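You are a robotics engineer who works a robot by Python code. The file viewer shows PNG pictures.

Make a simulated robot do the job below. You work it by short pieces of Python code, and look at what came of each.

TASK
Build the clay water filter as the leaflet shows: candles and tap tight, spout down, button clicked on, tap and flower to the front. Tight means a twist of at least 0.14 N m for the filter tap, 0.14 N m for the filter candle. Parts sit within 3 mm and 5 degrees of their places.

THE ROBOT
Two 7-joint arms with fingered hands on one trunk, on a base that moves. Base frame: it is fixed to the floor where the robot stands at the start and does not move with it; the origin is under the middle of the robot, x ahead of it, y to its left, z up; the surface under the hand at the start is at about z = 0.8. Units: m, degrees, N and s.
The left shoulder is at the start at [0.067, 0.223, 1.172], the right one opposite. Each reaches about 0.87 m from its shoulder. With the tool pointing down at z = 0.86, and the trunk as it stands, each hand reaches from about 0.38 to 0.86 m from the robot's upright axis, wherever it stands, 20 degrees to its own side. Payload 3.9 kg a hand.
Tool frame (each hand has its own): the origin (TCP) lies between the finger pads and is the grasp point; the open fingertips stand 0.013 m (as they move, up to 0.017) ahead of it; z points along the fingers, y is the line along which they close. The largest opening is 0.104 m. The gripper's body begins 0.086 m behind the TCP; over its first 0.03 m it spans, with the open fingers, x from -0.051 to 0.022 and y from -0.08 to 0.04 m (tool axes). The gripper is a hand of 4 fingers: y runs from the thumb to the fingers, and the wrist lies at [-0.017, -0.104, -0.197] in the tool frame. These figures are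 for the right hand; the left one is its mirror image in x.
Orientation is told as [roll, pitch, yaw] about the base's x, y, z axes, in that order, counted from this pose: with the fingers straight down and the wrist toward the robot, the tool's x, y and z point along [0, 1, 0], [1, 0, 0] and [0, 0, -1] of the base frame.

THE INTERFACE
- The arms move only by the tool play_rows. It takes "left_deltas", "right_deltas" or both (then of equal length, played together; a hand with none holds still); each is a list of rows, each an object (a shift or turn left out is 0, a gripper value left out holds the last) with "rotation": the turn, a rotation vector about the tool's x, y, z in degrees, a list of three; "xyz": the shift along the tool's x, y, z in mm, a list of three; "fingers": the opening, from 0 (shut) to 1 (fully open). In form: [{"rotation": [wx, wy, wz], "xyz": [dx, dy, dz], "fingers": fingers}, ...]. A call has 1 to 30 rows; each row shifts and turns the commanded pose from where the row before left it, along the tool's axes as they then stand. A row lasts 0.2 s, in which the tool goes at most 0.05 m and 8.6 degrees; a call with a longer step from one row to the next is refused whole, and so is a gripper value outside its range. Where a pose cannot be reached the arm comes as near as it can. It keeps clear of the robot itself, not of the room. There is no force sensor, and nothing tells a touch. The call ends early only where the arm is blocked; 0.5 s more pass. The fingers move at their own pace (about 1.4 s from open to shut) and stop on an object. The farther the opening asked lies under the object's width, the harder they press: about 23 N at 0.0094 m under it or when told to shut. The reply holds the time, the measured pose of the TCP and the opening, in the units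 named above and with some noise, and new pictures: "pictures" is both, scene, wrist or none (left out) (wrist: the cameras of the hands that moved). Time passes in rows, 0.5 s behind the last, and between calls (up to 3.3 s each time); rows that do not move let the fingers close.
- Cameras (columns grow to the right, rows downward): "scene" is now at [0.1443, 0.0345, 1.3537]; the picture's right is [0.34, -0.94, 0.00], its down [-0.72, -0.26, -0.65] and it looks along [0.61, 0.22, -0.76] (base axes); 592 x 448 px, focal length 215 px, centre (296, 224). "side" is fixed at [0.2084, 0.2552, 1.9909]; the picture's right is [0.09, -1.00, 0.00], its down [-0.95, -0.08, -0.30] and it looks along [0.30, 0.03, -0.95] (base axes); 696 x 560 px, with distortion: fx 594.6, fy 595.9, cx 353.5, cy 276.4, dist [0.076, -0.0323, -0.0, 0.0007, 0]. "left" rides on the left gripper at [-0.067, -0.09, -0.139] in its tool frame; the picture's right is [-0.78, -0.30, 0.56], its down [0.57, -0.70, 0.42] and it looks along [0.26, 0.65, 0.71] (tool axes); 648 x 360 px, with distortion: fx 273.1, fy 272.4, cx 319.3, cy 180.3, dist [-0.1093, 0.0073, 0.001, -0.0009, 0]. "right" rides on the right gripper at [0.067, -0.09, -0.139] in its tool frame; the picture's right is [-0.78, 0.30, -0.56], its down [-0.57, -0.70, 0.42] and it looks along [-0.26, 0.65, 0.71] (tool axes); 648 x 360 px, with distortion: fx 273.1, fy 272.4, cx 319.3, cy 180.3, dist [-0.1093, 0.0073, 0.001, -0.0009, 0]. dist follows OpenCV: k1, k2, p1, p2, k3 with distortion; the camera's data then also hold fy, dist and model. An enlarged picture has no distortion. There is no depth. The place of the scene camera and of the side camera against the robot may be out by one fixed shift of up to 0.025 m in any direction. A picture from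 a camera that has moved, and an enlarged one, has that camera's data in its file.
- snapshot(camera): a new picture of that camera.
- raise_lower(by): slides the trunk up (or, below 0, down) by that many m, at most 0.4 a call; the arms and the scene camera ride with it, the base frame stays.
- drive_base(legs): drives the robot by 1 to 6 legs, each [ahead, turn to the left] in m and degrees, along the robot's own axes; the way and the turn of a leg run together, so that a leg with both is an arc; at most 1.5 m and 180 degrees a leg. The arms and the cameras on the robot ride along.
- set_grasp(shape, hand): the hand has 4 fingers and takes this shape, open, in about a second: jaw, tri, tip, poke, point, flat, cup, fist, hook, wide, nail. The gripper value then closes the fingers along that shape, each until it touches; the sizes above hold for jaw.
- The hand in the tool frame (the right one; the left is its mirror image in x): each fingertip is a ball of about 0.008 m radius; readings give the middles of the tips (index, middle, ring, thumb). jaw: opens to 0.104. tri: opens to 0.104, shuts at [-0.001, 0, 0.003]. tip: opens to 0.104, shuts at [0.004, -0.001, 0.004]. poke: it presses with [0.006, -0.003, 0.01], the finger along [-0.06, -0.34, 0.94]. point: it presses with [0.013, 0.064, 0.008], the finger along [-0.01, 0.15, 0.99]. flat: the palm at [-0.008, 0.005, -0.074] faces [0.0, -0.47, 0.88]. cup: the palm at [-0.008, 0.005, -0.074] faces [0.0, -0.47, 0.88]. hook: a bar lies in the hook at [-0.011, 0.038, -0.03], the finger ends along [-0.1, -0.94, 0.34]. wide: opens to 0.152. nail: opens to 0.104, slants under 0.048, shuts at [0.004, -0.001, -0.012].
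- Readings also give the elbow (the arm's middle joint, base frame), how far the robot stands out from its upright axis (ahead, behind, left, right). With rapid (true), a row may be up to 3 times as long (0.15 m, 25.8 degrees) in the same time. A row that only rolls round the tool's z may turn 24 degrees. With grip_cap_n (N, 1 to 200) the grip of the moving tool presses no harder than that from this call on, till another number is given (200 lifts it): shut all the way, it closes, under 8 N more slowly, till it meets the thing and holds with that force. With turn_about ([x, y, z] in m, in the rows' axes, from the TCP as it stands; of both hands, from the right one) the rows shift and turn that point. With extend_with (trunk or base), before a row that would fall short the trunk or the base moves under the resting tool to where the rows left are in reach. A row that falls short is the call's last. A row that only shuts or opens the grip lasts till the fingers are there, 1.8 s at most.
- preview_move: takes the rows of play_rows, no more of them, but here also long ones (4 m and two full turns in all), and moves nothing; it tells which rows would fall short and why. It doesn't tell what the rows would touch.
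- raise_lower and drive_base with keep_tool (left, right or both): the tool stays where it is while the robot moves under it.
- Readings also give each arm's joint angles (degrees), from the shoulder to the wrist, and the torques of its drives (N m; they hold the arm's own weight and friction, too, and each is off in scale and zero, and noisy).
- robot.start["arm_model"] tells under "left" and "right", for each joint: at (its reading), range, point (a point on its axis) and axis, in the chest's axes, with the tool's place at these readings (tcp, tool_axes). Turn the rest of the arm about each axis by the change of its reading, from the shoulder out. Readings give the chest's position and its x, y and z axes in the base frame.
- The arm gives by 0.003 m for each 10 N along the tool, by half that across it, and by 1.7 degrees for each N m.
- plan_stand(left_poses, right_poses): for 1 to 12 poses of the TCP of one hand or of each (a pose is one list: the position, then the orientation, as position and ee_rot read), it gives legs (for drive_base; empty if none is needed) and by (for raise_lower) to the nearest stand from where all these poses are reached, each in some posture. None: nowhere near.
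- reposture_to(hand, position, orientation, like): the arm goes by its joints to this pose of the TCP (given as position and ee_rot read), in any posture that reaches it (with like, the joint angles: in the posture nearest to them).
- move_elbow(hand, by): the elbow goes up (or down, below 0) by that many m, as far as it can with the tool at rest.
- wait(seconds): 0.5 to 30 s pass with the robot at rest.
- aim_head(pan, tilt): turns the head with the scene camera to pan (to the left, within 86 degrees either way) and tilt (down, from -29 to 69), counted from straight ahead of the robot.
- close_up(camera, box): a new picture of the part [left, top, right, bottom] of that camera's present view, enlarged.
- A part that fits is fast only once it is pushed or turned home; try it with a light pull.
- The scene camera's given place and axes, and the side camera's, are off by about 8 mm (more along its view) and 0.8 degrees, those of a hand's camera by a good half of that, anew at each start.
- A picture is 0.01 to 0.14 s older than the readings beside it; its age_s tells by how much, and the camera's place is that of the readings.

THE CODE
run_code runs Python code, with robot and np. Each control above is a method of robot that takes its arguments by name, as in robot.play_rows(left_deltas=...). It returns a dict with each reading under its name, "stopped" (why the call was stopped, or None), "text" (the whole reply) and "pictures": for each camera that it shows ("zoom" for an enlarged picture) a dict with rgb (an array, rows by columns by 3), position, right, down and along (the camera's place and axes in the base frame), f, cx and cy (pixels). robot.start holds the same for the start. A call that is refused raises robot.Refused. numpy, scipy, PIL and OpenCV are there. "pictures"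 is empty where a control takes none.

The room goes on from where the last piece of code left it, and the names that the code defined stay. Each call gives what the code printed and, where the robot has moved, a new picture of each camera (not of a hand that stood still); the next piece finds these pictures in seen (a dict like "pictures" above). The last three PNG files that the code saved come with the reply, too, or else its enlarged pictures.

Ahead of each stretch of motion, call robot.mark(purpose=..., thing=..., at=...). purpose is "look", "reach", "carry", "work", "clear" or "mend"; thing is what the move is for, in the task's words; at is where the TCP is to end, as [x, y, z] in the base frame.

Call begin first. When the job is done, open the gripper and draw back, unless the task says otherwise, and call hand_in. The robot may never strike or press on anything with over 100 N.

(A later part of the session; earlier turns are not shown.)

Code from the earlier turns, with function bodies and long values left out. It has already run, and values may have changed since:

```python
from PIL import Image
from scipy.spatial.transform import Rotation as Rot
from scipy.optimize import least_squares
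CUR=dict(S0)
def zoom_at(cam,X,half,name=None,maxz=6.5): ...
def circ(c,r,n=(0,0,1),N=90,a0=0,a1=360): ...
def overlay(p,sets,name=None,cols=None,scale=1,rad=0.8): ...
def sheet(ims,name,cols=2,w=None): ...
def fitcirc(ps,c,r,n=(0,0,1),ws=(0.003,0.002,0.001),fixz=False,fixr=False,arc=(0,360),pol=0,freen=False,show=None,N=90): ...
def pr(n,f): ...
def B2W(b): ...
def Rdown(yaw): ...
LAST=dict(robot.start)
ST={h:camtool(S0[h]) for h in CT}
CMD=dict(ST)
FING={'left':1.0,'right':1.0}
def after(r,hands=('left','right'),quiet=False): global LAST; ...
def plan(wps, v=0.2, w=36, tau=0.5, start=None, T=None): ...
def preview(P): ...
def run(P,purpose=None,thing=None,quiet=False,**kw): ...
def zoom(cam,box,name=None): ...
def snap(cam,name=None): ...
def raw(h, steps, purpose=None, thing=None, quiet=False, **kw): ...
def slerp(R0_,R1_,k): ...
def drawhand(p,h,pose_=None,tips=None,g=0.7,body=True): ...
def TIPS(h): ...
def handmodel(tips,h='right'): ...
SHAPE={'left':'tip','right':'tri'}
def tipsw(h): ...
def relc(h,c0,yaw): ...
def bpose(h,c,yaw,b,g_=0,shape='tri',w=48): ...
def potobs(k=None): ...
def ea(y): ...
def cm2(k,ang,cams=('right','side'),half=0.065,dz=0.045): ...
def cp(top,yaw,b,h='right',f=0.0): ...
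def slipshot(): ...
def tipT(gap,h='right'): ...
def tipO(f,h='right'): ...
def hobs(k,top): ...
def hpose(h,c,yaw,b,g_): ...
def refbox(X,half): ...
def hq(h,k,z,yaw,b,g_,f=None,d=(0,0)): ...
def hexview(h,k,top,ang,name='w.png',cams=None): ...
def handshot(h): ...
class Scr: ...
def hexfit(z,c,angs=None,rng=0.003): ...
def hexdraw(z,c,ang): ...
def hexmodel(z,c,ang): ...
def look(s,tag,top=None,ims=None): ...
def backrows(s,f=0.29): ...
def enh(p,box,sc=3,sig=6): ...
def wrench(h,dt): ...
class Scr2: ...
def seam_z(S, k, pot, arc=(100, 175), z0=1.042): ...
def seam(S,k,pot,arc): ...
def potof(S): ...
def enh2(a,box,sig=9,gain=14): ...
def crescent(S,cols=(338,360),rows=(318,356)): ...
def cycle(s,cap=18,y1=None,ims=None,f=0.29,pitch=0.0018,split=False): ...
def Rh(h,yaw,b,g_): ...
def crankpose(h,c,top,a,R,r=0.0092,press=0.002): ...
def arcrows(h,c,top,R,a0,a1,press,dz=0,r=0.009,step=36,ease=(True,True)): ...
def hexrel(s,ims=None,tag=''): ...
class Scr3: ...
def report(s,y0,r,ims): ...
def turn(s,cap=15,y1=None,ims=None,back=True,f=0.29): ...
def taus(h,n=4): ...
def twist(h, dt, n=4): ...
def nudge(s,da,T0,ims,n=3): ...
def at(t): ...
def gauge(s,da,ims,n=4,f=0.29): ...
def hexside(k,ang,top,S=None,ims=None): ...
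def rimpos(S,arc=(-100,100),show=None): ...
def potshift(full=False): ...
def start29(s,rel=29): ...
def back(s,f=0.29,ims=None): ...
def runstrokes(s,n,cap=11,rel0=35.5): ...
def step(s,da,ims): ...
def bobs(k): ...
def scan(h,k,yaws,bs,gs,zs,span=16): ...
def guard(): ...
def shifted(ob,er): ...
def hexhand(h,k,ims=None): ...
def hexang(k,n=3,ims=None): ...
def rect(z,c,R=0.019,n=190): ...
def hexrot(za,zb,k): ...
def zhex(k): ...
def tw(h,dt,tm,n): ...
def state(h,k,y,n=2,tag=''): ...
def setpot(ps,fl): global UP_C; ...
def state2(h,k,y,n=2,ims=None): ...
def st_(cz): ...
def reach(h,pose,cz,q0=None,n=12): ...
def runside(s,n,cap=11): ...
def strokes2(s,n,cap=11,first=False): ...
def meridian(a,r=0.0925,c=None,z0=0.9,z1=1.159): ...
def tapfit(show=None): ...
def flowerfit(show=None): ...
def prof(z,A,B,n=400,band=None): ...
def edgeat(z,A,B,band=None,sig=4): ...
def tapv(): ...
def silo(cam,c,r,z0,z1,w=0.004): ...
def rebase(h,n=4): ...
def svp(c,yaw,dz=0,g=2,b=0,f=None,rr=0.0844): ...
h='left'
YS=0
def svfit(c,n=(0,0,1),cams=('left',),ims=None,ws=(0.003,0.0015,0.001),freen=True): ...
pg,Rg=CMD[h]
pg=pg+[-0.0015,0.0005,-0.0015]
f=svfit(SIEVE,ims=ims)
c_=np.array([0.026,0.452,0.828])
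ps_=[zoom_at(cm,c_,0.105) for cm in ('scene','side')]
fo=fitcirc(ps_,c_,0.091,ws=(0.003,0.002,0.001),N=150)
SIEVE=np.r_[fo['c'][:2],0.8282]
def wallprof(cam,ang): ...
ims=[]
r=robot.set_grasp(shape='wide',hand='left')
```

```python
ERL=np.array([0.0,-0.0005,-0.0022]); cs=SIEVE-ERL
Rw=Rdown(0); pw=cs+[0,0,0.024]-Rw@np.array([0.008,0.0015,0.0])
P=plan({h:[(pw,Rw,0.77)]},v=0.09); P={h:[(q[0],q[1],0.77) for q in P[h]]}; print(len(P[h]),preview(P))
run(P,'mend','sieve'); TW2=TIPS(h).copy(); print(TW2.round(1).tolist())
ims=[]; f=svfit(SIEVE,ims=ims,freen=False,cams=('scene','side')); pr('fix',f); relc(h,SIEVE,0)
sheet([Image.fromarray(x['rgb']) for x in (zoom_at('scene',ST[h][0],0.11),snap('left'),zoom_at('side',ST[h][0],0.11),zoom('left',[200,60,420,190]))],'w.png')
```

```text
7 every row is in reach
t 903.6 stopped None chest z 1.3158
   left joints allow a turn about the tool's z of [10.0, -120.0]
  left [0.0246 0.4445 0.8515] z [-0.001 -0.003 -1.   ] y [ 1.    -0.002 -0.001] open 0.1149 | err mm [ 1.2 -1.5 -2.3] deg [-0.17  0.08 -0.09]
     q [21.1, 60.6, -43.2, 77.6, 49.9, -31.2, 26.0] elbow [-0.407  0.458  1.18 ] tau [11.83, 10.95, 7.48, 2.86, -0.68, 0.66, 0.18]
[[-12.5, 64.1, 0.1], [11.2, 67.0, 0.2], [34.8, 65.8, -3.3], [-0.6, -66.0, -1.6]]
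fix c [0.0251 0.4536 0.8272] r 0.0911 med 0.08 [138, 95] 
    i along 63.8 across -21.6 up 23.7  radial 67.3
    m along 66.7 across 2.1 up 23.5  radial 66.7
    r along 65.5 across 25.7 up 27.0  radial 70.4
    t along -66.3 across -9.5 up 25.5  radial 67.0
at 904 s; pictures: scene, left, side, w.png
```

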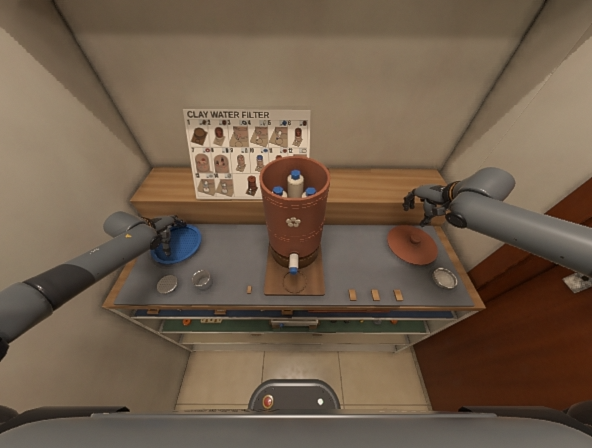

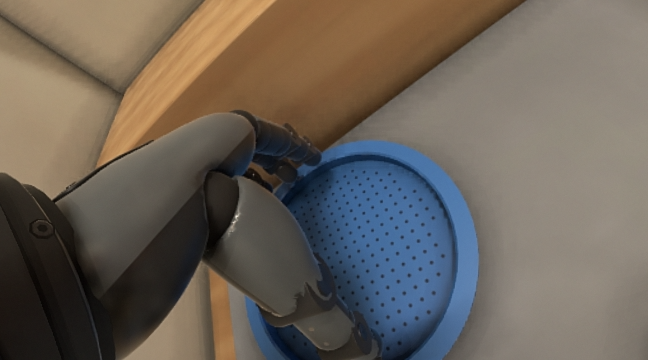

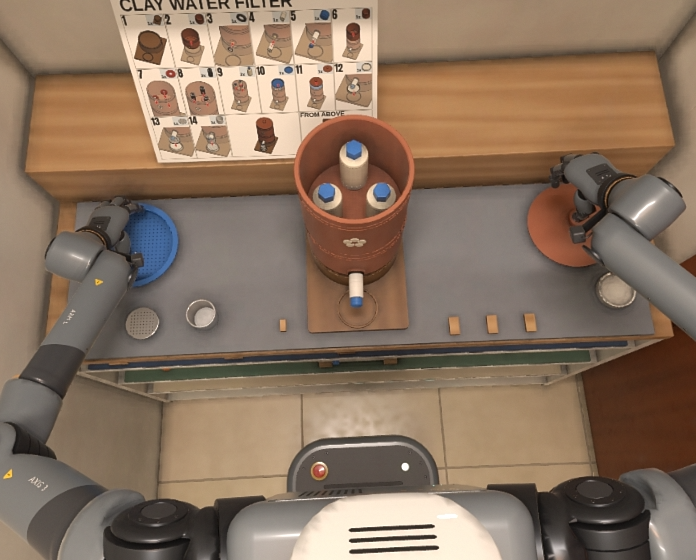

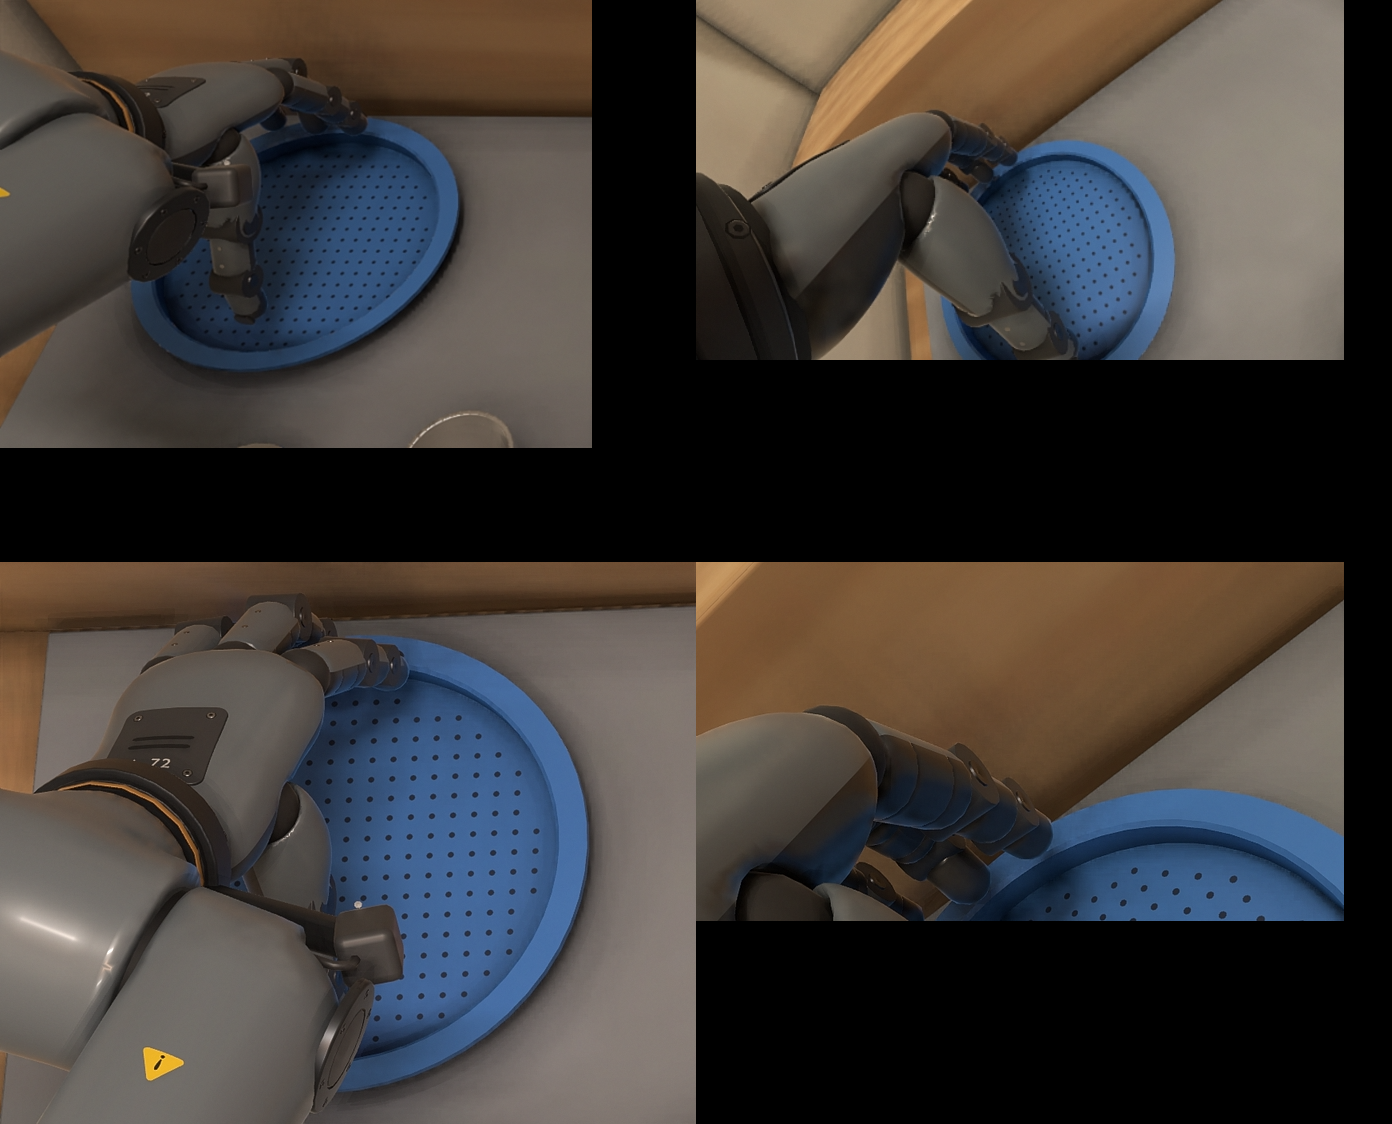

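```python
def svhand(h,c,n=(0,0,1),ims=None,freen=False,ws=(0.003,0.0015,0.001),arc=(0,360),r=0.0911):
    p_=zoom(h,[160,120,592,360] if h=='left' else [56,120,488,360]); f=fitcirc([p_],c,r,n=n,ws=ws,fixr=True,freen=freen,N=200,arc=arc)
    if ims is not None: ims.append(overlay(p_,[circ(f['c'],r,f['n']),circ(f['c'],0.0787,f['n']),f['E'][0][1]]))
    return f
ims=[]; f=svhand(h,SIEVE,ims=ims); pr('left',f); relc(h,f['c'],0)
f2=svhand(h,SIEVE,ims=ims,arc=(-150,10)); pr('left',f2)
S_,lb_=handmodel(TW2,'left')
for n_ in ('itip','iDIP','mtip','mDIP','rtip','rDIP','ttip','tIP'): print(n_,(S_[lb_==n_]*1000).round(1).tolist())
ims.append(drawhand(snap('left'),h) if False else overlay(snap('left'),[ST[h][0]+S_[np.isin(lb_,['itip','iDIP','mtip','mDIP','ttip','tIP','iPIP','tMCP'])][:,:3]@ST[h][1].T],rad=2))
z=zoom_at('scene',ST[h][0],0.1); ims.append(overlay(z,[ST[h][0]+S_[np.isin(lb_,['itip','iDIP','mtip','mDIP','ttip','tIP','iPIP','tMCP'])][:,:3]@ST[h][1].T],rad=2)); sheet(ims,'w.png')
```

```text
left c [0.0252 0.4526 0.8281] r 0.0911 med 0.08 [135] 
    i along 63.4 across -20.8 up 23.3  radial 66.7
    m along 66.3 across 2.9 up 23.1  radial 66.4
    r along 65.2 across 26.6 up 26.5  radial 70.4
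    t along -66.7 across -8.6 up 25.1  radial 67.2
left c [0.0249 0.4528 0.8287] r 0.0911 med 0.01 [188] 
itip [[-12.5, 65.7, -15.3, 7.3], [-12.5, 65.1, -10.2, 7.3], [-12.5, 64.6, -5.0, 7.3], [-12.5, 64.1, 0.1, 7.3]]
iDIP [[-5.3, 72.0, -15.3, 1.0], [-5.3, 71.1, -12.2, 1.0], [-5.3, 68.8, -9.9, 1.0], [-5.3, 65.7, -9.0, 1.0], [-5.3, 62.5, -9.9, 1.0], [-5.3, 60.2, -12.2, 1.0], [-5.3, 59.4, -15.3, 1.0], [-5.3, 60.2, -18.5, 1.0], [-5.3, 62.5, -20.8, 1.0], [-5.3, 65.7, -21.6, 1.0], [-5.3, 68.8, -20.8, 1.0], [-5.3, 71.1, -18.5, 1.0], [-19.7, 72.0, -15.3, 1.0], [-19.7, 71.1, -12.2, 1.0], [-19.7, 68.8, -9.9, 1.0], [-19.7, 65.7, -9.0, 1.0], [-19.7, 62.5, -9.9, 1.0], [-19.7, 60.2, -12.2, 1.0], [-19.7, 59.4, -15.3, 1.0], [-19.7, 60.2, -18.5, 1.0], [-19.7, 62.5, -20.8, 1.0], [-19.7, 65.7, -21.6, 1.0], [-19.7, 68.8, -20.8, 1.0], [-19.7, 71.1, -18.5, 1.0], [-12.5, 65.7, -15.3, 7.3]]
mtip [[11.4, 73.3, -15.6, 7.3], [11.4, 71.7, -11.6, 7.3], [11.3, 70.1, -7.7, 7.3], [11.3, 68.6, -3.7, 7.3], [11.2, 67.0, 0.2, 7.3]]
mDIP [[18.6, 79.6, -15.6, 1.0], [18.6, 78.7, -12.4, 1.0], [18.6, 76.4, -10.1, 1.0], [18.6, 73.3, -9.3, 1.0], [18.6, 70.1, -10.1, 1.0], [18.6, 67.8, -12.4, 1.0], [18.6, 67.0, -15.6, 1.0], [18.6, 67.8, -18.7, 1.0], [18.6, 70.1, -21.0, 1.0], [18.6, 73.3, -21.9, 1.0], [18.6, 76.4, -21.0, 1.0], [18.6, 78.7, -18.7, 1.0], [4.2, 79.6, -15.6, 1.0], [4.2, 78.7, -12.4, 1.0], [4.2, 76.4, -10.1, 1.0], [4.2, 73.3, -9.3, 1.0], [4.2, 70.1, -10.1, 1.0], [4.2, 67.8, -12.4, 1.0], [4.2, 67.0, -15.6, 1.0], [4.2, 67.8, -18.7, 1.0], [4.2, 70.1, -21.0, 1.0], [4.2, 73.3, -21.9, 1.0], [4.2, 76.4, -21.0, 1.0], [4.2, 78.7, -18.7, 1.0], [11.4, 73.3, -15.6, 7.3]]
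rtip [[35.1, 66.3, -19.3, 7.3], [35.0, 66.2, -15.3, 7.3], [35.0, 66.0, -11.3, 7.3], [34.9, 65.9, -7.3, 7.3], [34.8, 65.8, -3.3, 7.3]]
rDIP [[42.3, 72.6, -19.3, 1.0], [42.3, 71.7, -16.1, 1.0], [42.3, 69.4, -13.8, 1.0], [42.3, 66.3, -13.0, 1.0], [42.3, 63.1, -13.8, 1.0], [42.3, 60.8, -16.1, 1.0], [42.3, 60.0, -19.3, 1.0], [42.3, 60.8, -22.4, 1.0], [42.3, 63.1, -24.7, 1.0], [42.3, 66.3, -25.6, 1.0], [42.3, 69.4, -24.7, 1.0], [42.3, 71.7, -22.4, 1.0], [27.9, 72.6, -19.3, 1.0], [27.9, 71.7, -16.1, 1.0], [27.9, 69.4, -13.8, 1.0], [27.9, 66.3, -13.0, 1.0], [27.9, 63.1, -13.8, 1.0], [27.9, 60.8, -16.1, 1.0], [27.9, 60.0, -19.3, 1.0], [27.9, 60.8, -22.4, 1.0], [27.9, 63.1, -24.7, 1.0], [27.9, 66.3, -25.6, 1.0], [27.9, 69.4, -24.7, 1.0], [27.9, 71.7, -22.4, 1.0], [35.1, 66.3, -19.3, 7.3]]
ttip [[-0.6, -66.0, -1.6, 8.2], [-0.6, -65.7, -6.9, 8.3], [-0.6, -65.3, -12.1, 8.3], [-0.6, -65.0, -17.4, 8.4]]
tIP [[8.0, -57.4, -17.4, 1.0], [8.0, -58.4, -13.6, 1.0], [8.0, -61.2, -10.8, 1.0], [8.0, -65.0, -9.8, 1.0], [8.0, -68.8, -10.8, 1.0], [8.0, -71.6, -13.6, 1.0], [8.0, -72.6, -17.4, 1.0], [8.0, -71.6, -21.2, 1.0], [8.0, -68.8, -24.0, 1.0], [8.0, -65.0, -25.0, 1.0], [8.0, -61.2, -24.0, 1.0], [8.0, -58.4, -21.2, 1.0], [-9.2, -57.4, -17.4, 1.0], [-9.2, -58.4, -13.6, 1.0], [-9.2, -61.2, -10.8, 1.0], [-9.2, -65.0, -9.8, 1.0], [-9.2, -68.8, -10.8, 1.0], [-9.2, -71.6, -13.6, 1.0], [-9.2, -72.6, -17.4, 1.0], [-9.2, -71.6, -21.2, 1.0], [-9.2, -68.8, -24.0, 1.0], [-9.2, -65.0, -25.0, 1.0], [-9.2, -61.2, -24.0, 1.0], [-9.2, -58.4, -21.2, 1.0], [-0.6, -65.0, -17.4, 8.6]]
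at 904 s; pictures: w.png
```

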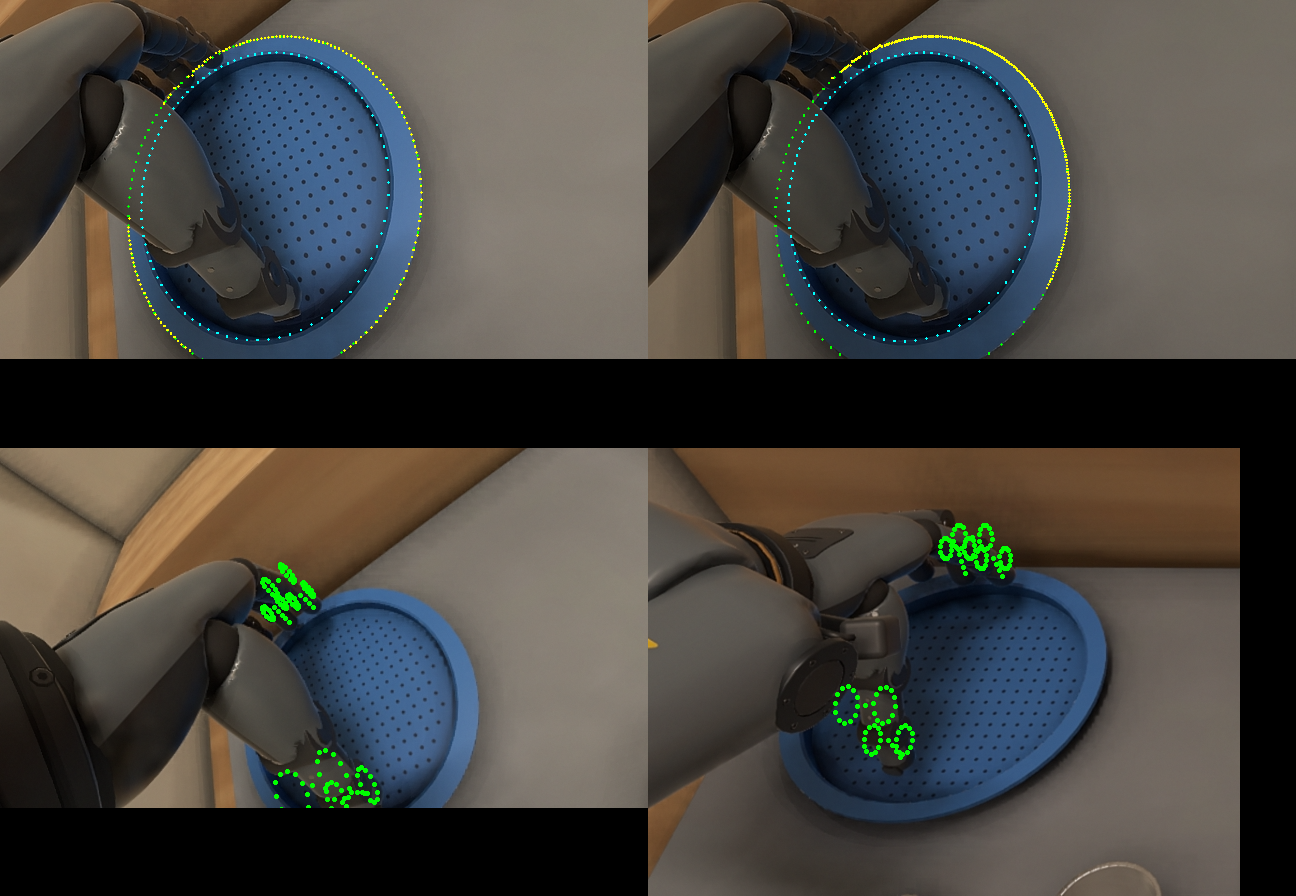

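```python
def Rv(v): return Rot.from_rotvec(np.radians(v)).as_matrix()
SH=np.array([0.0251,0.4527,0.8283]); erl=ST[h][0]-CMD[h][0]; print(erl*1000)
Rg=Rv([-4.2,0,0])@Rv([0,-0.7,0])@Rdown(0); X=TW2/1000@Rg.T
o=least_squares(lambda c:(lambda d:d-d.mean())(np.hypot(*(X[[0,2,3],:2]-c).T)),np.zeros(2)).x; print(o,np.hypot(*(X[:,:2]-o).T),X[:,2]-X[1,2])
pg=np.r_[SH[:2]-o,SH[2]-0.002-X[1,2]]-erl
L=[(pg+[0,0,0.020],slerp(CMD[h][1],Rg,0.6),0.735),(pg+[0,0,0.014],Rg,None),(pg+[0,0,0.008],Rg,None),(pg+[0,0,0.003],Rg,None),(pg,Rg,None)]
r=raw(h,L,'mend','sieve',quiet=True); print(TIPS(h).round(1).tolist(),(ST[h][0]-CMD[h][0])*1000,LAST['left_joint torques'])
ims=[]; f=svhand(h,SH,ims=ims,arc=(-170,10)); pr('left',f); relc(h,f['c'],0)
f=svfit(SIEVE,ims=ims,freen=False,cams=('scene','side')); pr('fix',f); sheet(ims,'w.png')
```

```text
[ 1.177  -1.5396 -2.3435]
[0.0009 0.0135] [0.0683 0.0662 0.0683 0.0683] [0.0018 0.     0.0017 0.001 ]
[[-13.5, 62.4, 1.7], [10.6, 63.9, 1.9], [35.1, 64.1, -1.9], [-0.7, -63.8, -1.3]] [ 0.2392 -1.3161 -2.659 ] [12.1, 11.27, 7.18, 2.82, -0.65, 0.63, 0.19]
left c [0.0247 0.4531 0.8285] r 0.0911 med 0.00 [174] 
    i along 60.9 across -27.4 up -2.0  radial 66.8
    m along 62.5 across -3.4 up -3.9  radial 62.6
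    r along 62.7 across 21.3 up -1.9  radial 66.2
    t along -65.3 across -14.2 up -2.0  radial 66.8
fix c [0.0251 0.4537 0.827 ] r 0.0911 med 0.10 [131, 103]
at 906 s; pictures: scene, left, side, w.png
```

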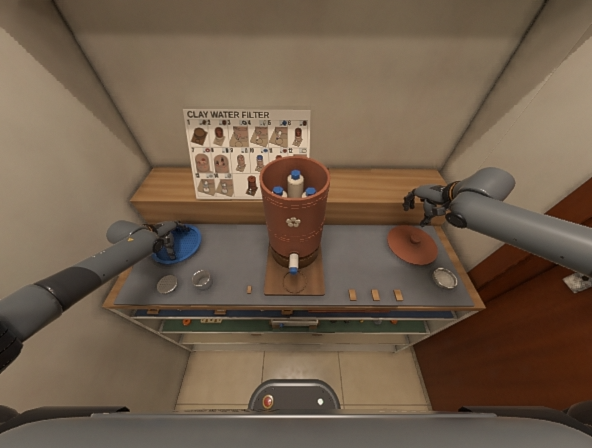

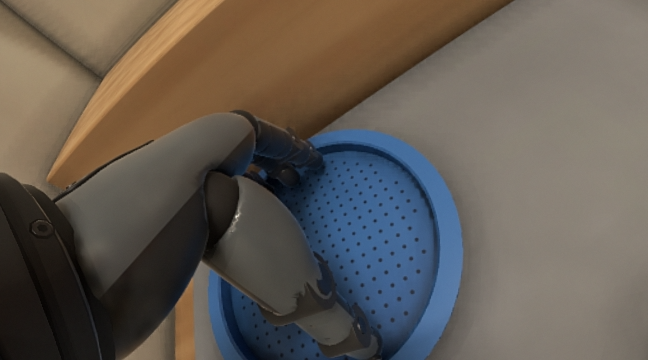

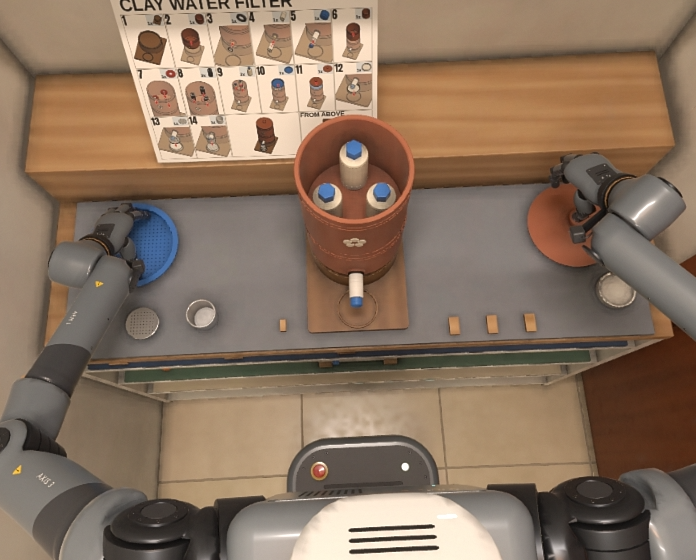

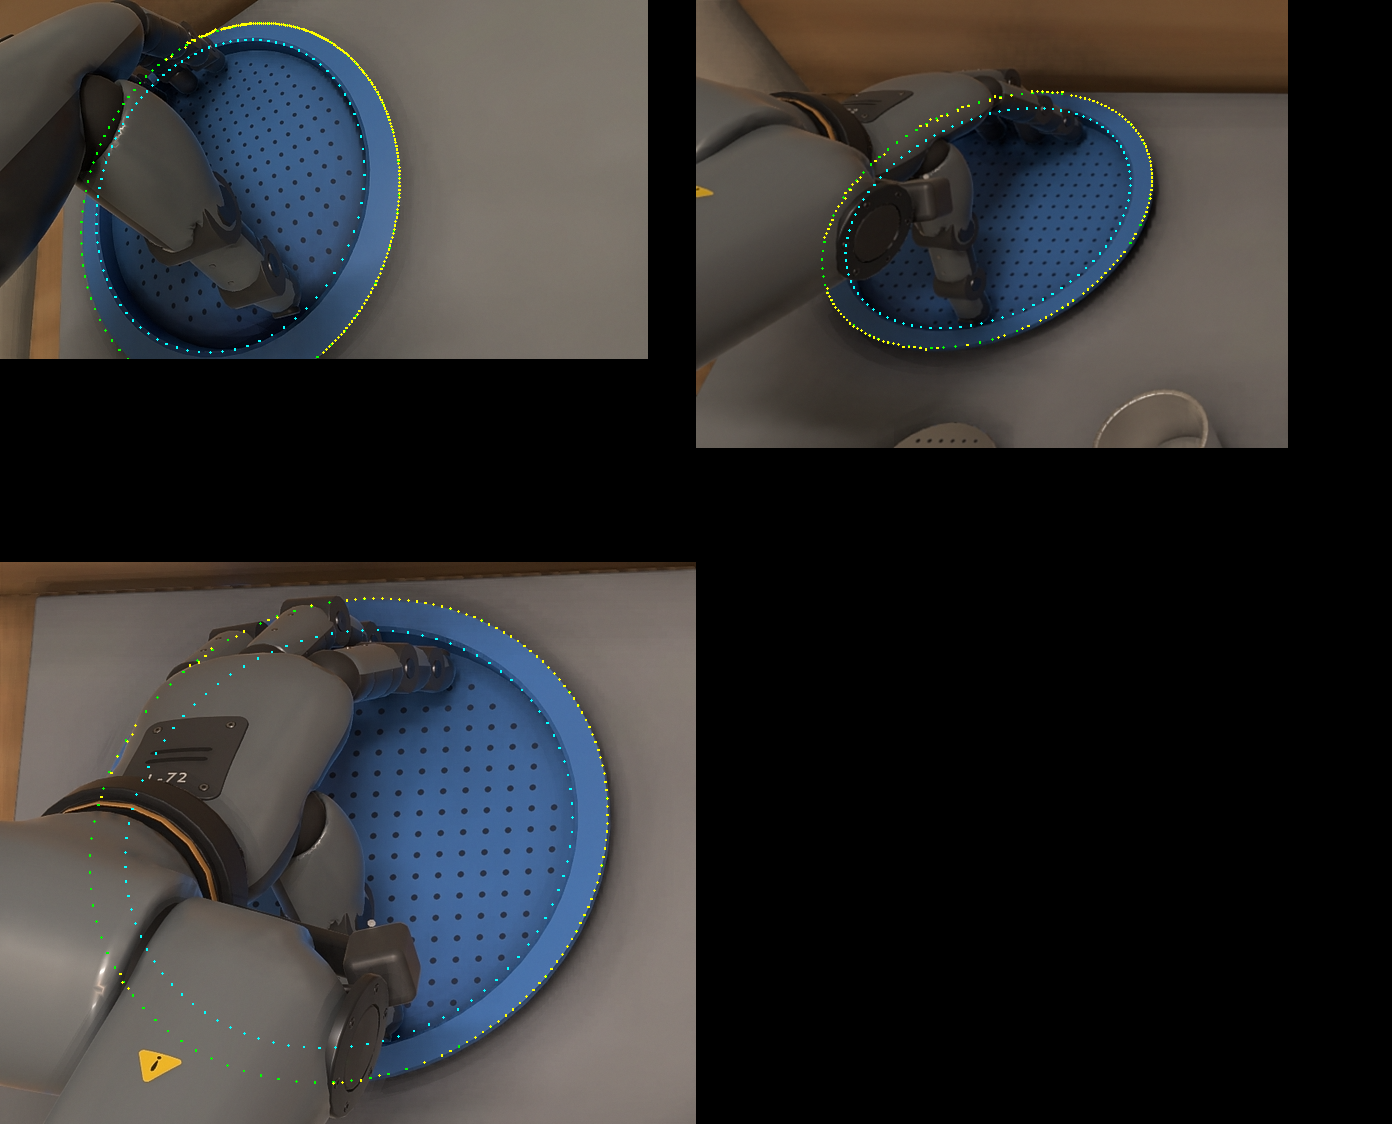

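```python
L=[(pg+[0,0,-0.002],Rg,0.77),(pg+[0,0,-0.0045],Rg,0.80),(pg+[0,0,-0.006],Rg,0.83),(pg+[0,0,-0.0068],Rg,0.86),(None,None,None)]
r=raw(h,L,'mend','sieve',quiet=True); print(TIPS(h).round(1).tolist(),(ST[h][0]-CMD[h][0])*1000,LAST['left_joint torques'],LAST['left_opening'])
ims=[]; f=svhand(h,SH,ims=ims,arc=(-170,10),freen=True); pr('left',f); relc(h,f['c'],0)
ims+=[Image.fromarray(zoom_at('scene',tipsw(h)[3],0.03)['rgb']),Image.fromarray(zoom_at('left',tipsw(h)[0],0.03)['rgb']),Image.fromarray(zoom_at('side',tipsw(h)[0],0.03)['rgb'])]; sheet(ims,'w.png')
```

```text
[[-12.6, 68.0, -5.1], [11.3, 72.9, -5.9], [36.0, 69.2, -7.3], [0.8, -67.2, -2.1]] [ 0.1709 -1.4852 -0.5007] [11.14, 9.84, 6.22, 2.72, -0.44, 0.63, 0.18] 0.1343
left c [0.0245 0.4528 0.8319] r 0.0911 med 0.06 [177] [ 0.0174 -0.0224  0.9996]
    i along 66.6 across -25.9 up -3.4  radial 71.5
    m along 71.6 across -2.0 up -4.2  radial 71.6
    r along 67.9 across 22.8 up -4.6  radial 71.6
    t along -68.5 across -12.5 up -9.3  radial 69.6
at 907 s; pictures: scene, left, side, w.png
```

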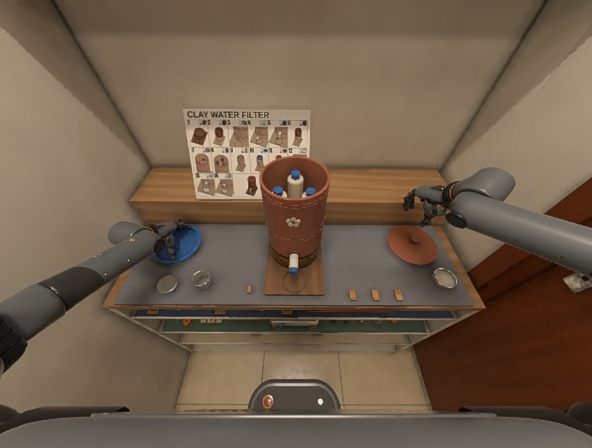

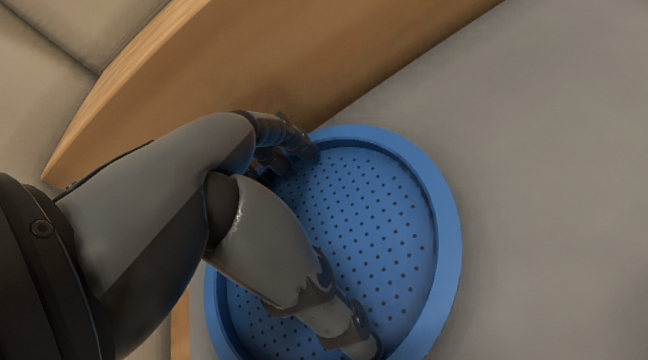

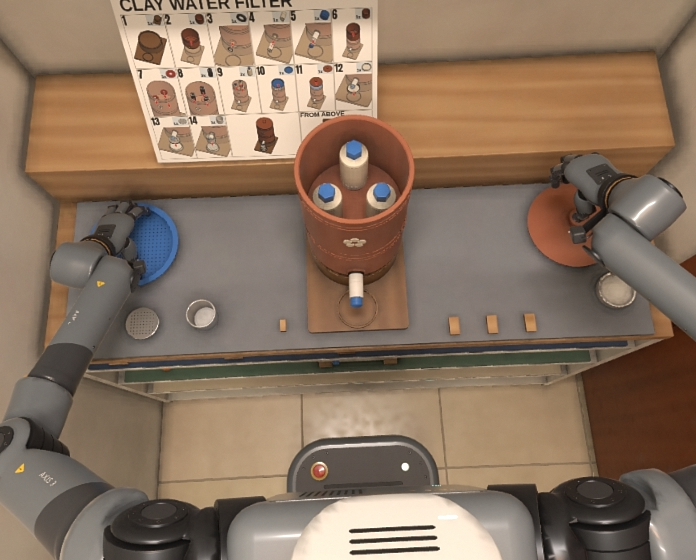

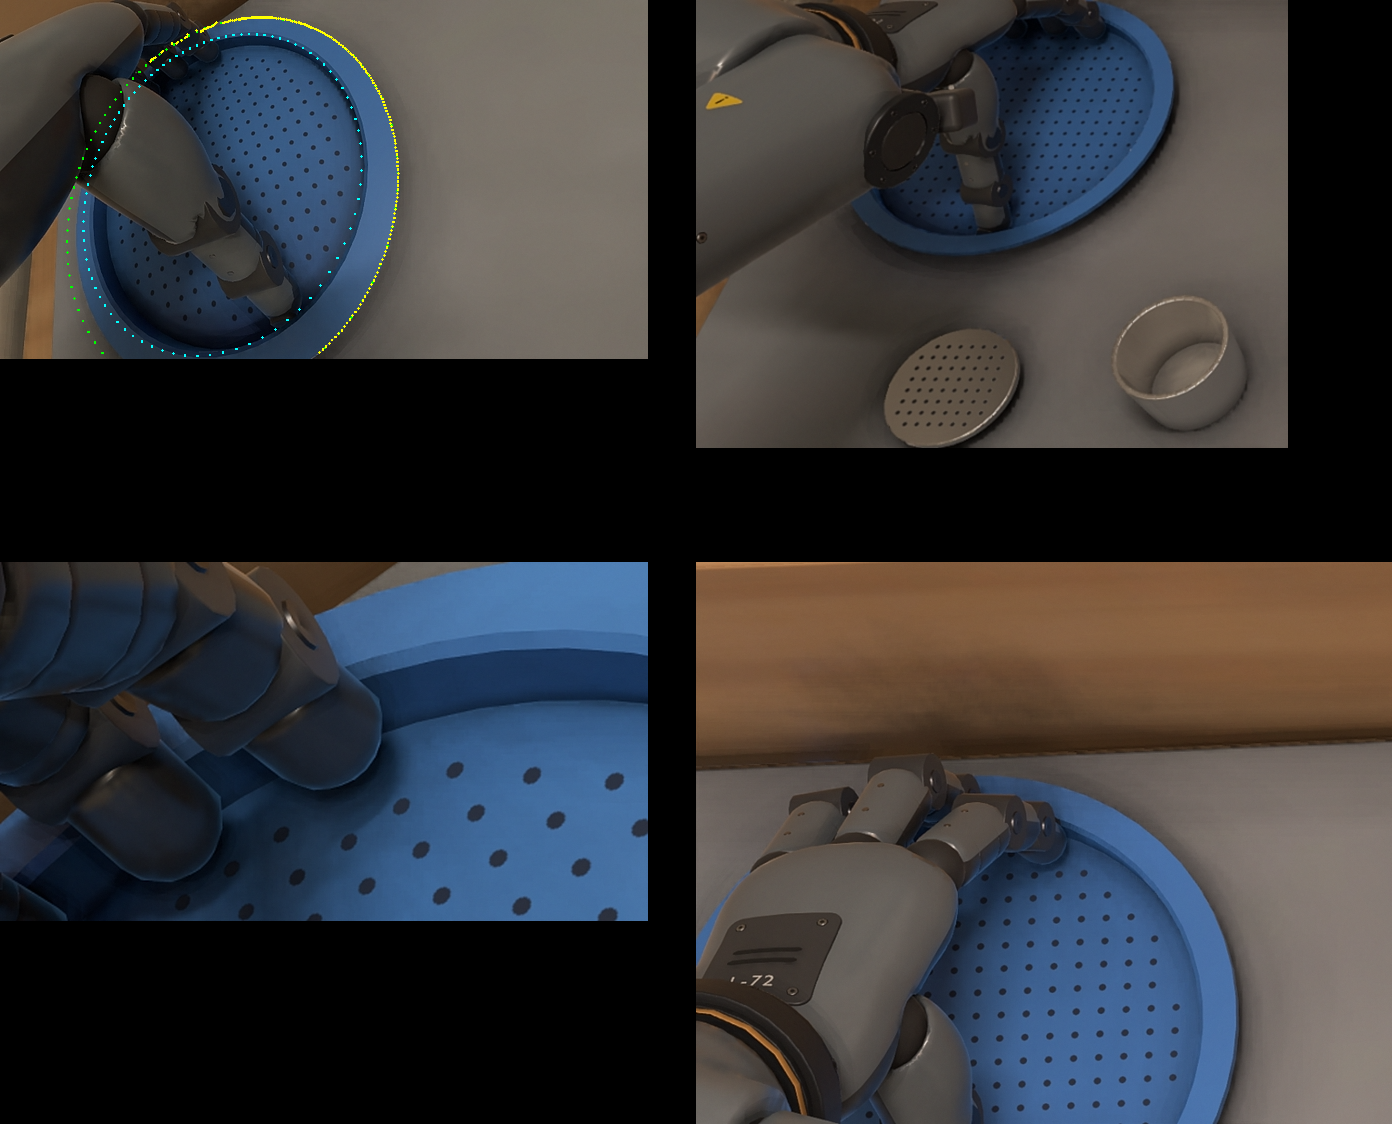

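```python
def sv3(c,n=(0,0,1),ims=None,cams=('scene','side'),ws=(0.003,0.0015,0.001)):
    ps_=[zoom_at(cm,c,0.105) for cm in cams]; f=fitcirc(ps_,c,0.0911,n=n,ws=ws,fixr=True,freen=True,N=200)
    if ims is not None: ims+=[overlay(p_,[circ(f['c'],0.0911,f['n']),E]) for p_,E in f['E']]
    return f
def svleft(c,n,ims=None,freen=True,ws=(0.003,0.0015,0.001)):
    p_=zoom('left',[130,100,598,360]); f=fitcirc([p_],c,0.0911,n=n,ws=ws,fixr=True,freen=freen,N=240)
    if ims is not None: ims.append(overlay(p_,[circ(f['c'],0.0911,f['n']),f['E'][0][1]]))
    return f
def depth(f):
    X=tipsw('left')-f['c']; d=X@f['n']; print('   tips over flange',(d*1000).round(1),'radial',(np.linalg.norm(X-np.outer(d,f['n']),axis=1)*1000).round(1))
ims=[]; f=sv3(SIEVE,ims=ims); pr('fixed cams',f); depth(f)
f2=svleft(SH,f['n'],ims,False); pr('left',f2); depth(f2); f3=svleft(f2['c'],f['n'],ims,True); pr('left free',f3); depth(f3); sheet(ims,'w.png')
```

```text
fixed cams c [0.0259 0.4535 0.8256] r 0.0911 med 0.15 [143, 116] [-0.0031  0.0178  0.9998]
   tips over flange [ 2.2  1.8  1.8 -3. ] radial [70.4 70.2 70.1 71.1]
left c [0.0245 0.4531 0.8287] r 0.0911 med 0.22 [175] [-0.0031  0.0178  0.9998]
   tips over flange [-0.8 -1.3 -1.3 -6.1] radial [71.6 71.6 71.6 69.6]
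left free c [0.0252 0.4526 0.8283] r 0.0911 med 0.05 [174] [-0.0046  0.0015  1.    ]
   tips over flange [-0.1 -0.9 -1.3 -5.4] radial [70.8 70.9 71.  70.3]
at 907 s; pictures: w.png
```

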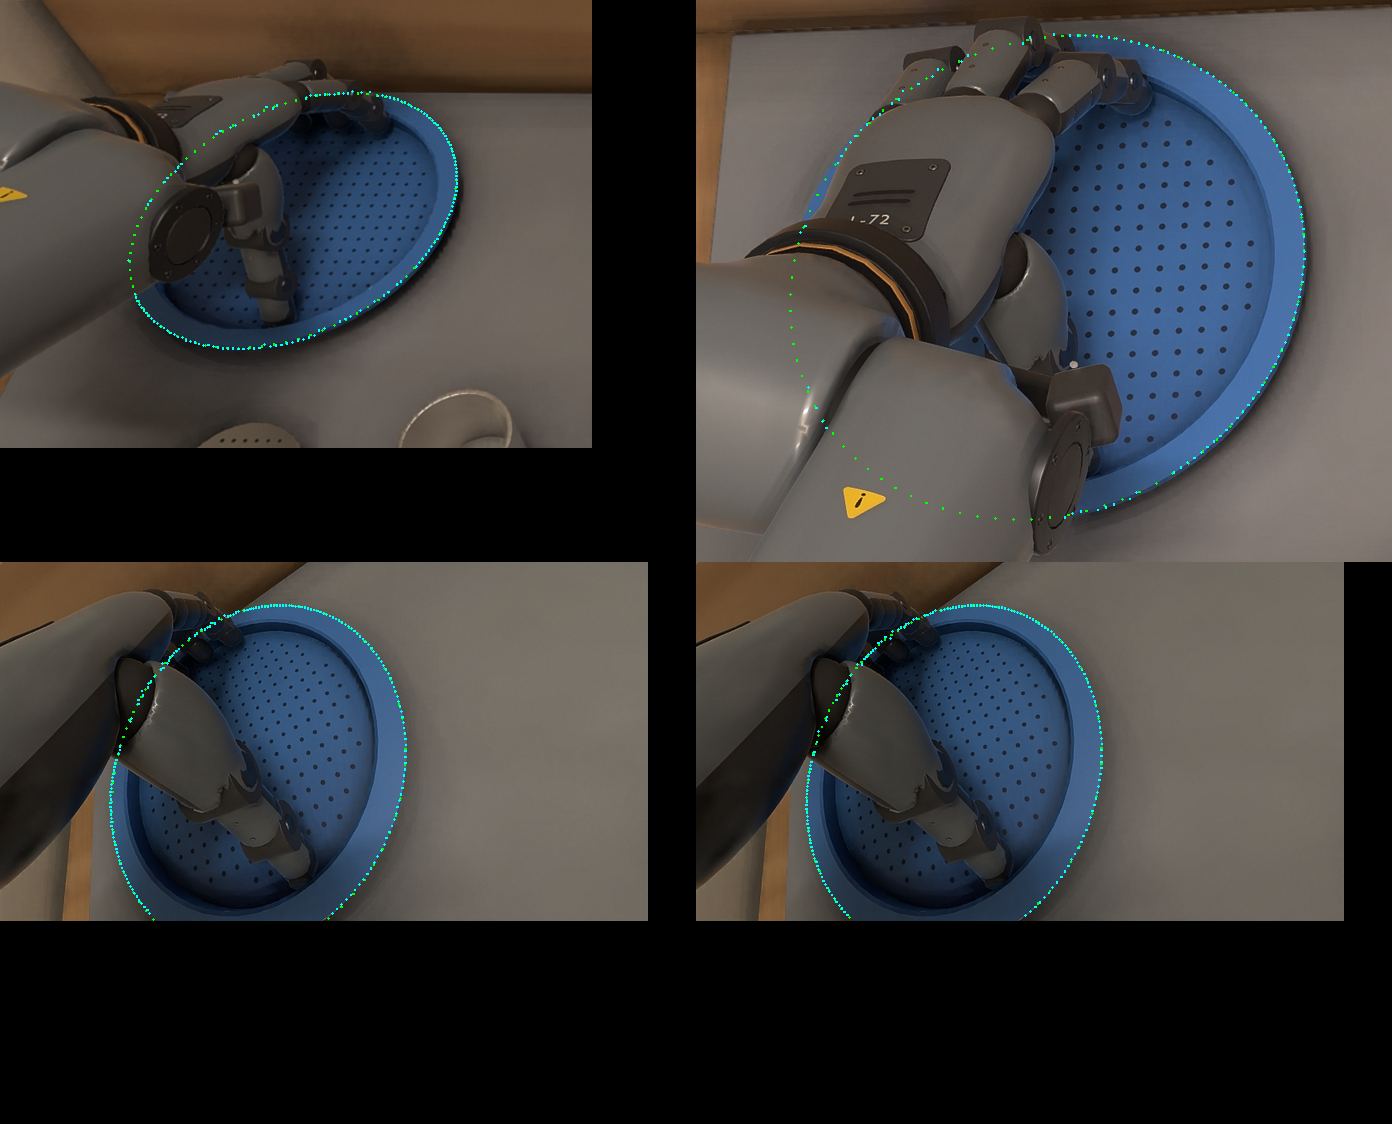

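```python
pt_=CMD[h][0]+CMD[h][1]@(TIPS(h)[3]/1000); p_,R_=CMD[h]
def rotabout(p,R,c,v,d=(0,0,0)): M=Rv(v); return c+M@(p-c)+np.array(d),M@R
L=[(*rotabout(p_,R_,pt_,[0,1.2,0],[0,0,0.0004]),None),(*rotabout(p_,R_,pt_,[0,2.4,0],[0,0,0.0008]),None),(*rotabout(p_,R_,pt_,[0,3.0,0],[0,0,0.0008]),0.90),(None,None,None)]
r=raw(h,L,'mend','sieve',quiet=True); print(TIPS(h).round(1).tolist(),(ST[h][0]-CMD[h][0])*1000,LAST['left_joint torques'],LAST['left_opening'])
ims=[]; f3=svleft(f3['c'],f3['n'],ims,True); pr('left free',f3); depth(f3)
ims+=[Image.fromarray(zoom_at('left',tipsw(h)[0],0.03)['rgb'])]; sheet(ims,'w.png')
```

```text
[[-13.7, 70.1, -5.8], [11.0, 73.7, -5.9], [35.9, 69.6, -8.0], [1.3, -63.7, -1.2]] [-0.1249 -3.1003  0.7581] [10.71, 9.42, 5.21, 2.03, -0.36, 0.23, 0.21] 0.1376
left free c [0.0268 0.4508 0.8283] r 0.0911 med 0.10 [182] [-0.0032  0.0019  1.    ]
   tips over flange [-3.2 -5.  -4.6 -5.4] radial [71.3 69.8 69.6 68.7]
at 909 s; pictures: scene, side, w.png
```

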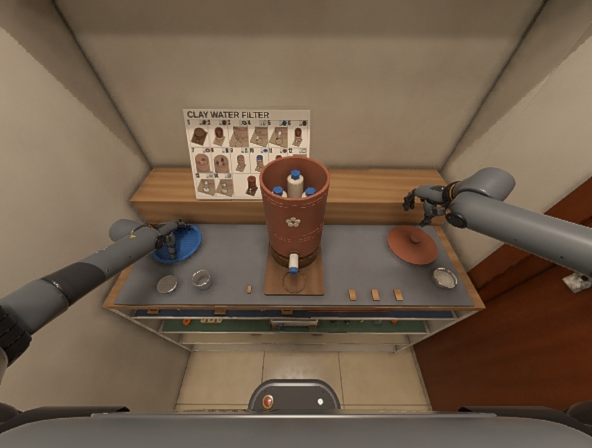

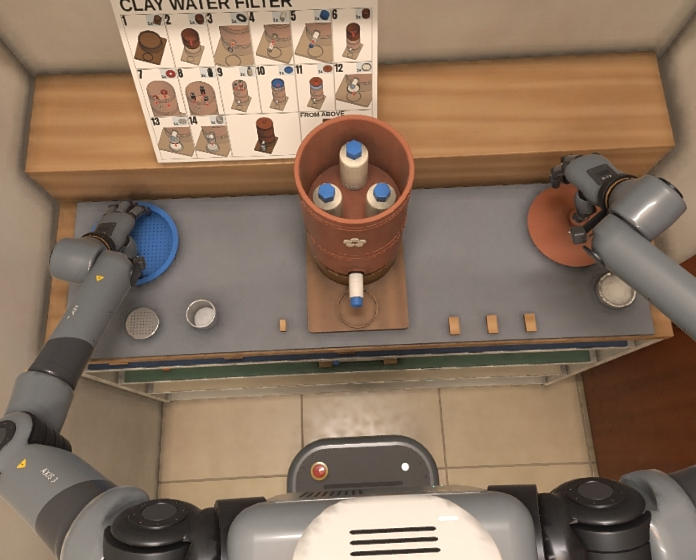

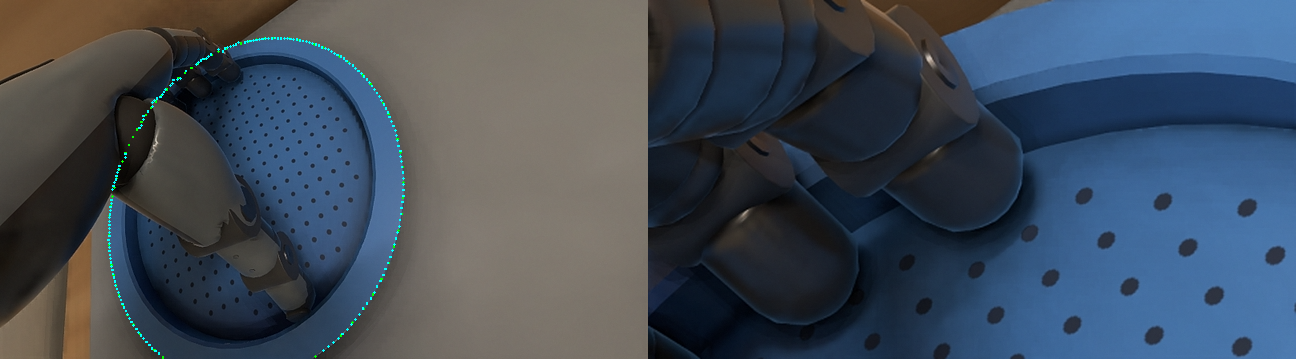

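```python
p_,R_=CMD[h]
r=raw(h,[(p_+[0,0,z],R_,None) for z in (0.002,0.006,0.011,0.015)],'carry','sieve',quiet=True); print(TIPS(h).round(1).tolist(),(ST[h][0]-CMD[h][0])*1000,LAST['left_joint torques'],LAST['left_opening'])
ims=[]
def svtrack(c0,ims=None):
    best=None
    for dz in (0,-0.004,-0.008,-0.012):
        f=svleft(c0+[0,0,dz],(0,0,1),None,True); n_=len(f['E'][0][1])
        if best is None or f['med']/n_<best['med']/len(best['E'][0][1]): best=f
    return svleft(best['c'],best['n'],ims,True,ws=(0.0015,0.001))
f=svtrack(f3['c']+[0,0,0.0115],ims); pr('lifted',f); depth(f)
r=robot.wait(seconds=2); after(r,[h],True); f=svleft(f['c'],f['n'],ims); pr('later',f); depth(f); print(TIPS(h).round(1).tolist())
ims.append(Image.fromarray(zoom_at('scene',f['c'],0.11)['rgb'])); sheet(ims,'w.png')
```

```text
[[-14.5, 71.6, -6.4], [11.3, 75.7, -7.9], [35.8, 72.1, -7.0], [0.7, -63.3, -0.4]] [-0.89   -2.0444 -2.5988] [13.62, 10.76, 7.16, 1.87, -0.51, 0.74, 0.1] 0.1371
lifted c [0.0276 0.4515 0.8395] r 0.0911 med 0.02 [180] [0.003  0.0123 0.9999]
   tips over flange [-3.1 -3.3 -5.6 -5.4] radial [71.5 70.4 70.7 69.8]
later c [0.0287 0.4497 0.8419] r 0.0911 med 0.13 [149] [0.0134 0.0127 0.9998]
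   tips over flange [-2.5 -4.8 -6.  -9.1] radial [73.7 72.1 72.2 69.5]
[[-13.7, 76.0, -8.9], [10.6, 78.6, -8.2], [35.8, 74.2, -8.4], [-1.8, -61.7, 0.3]]
at 915 s; pictures: scene, left, side, w.png
```

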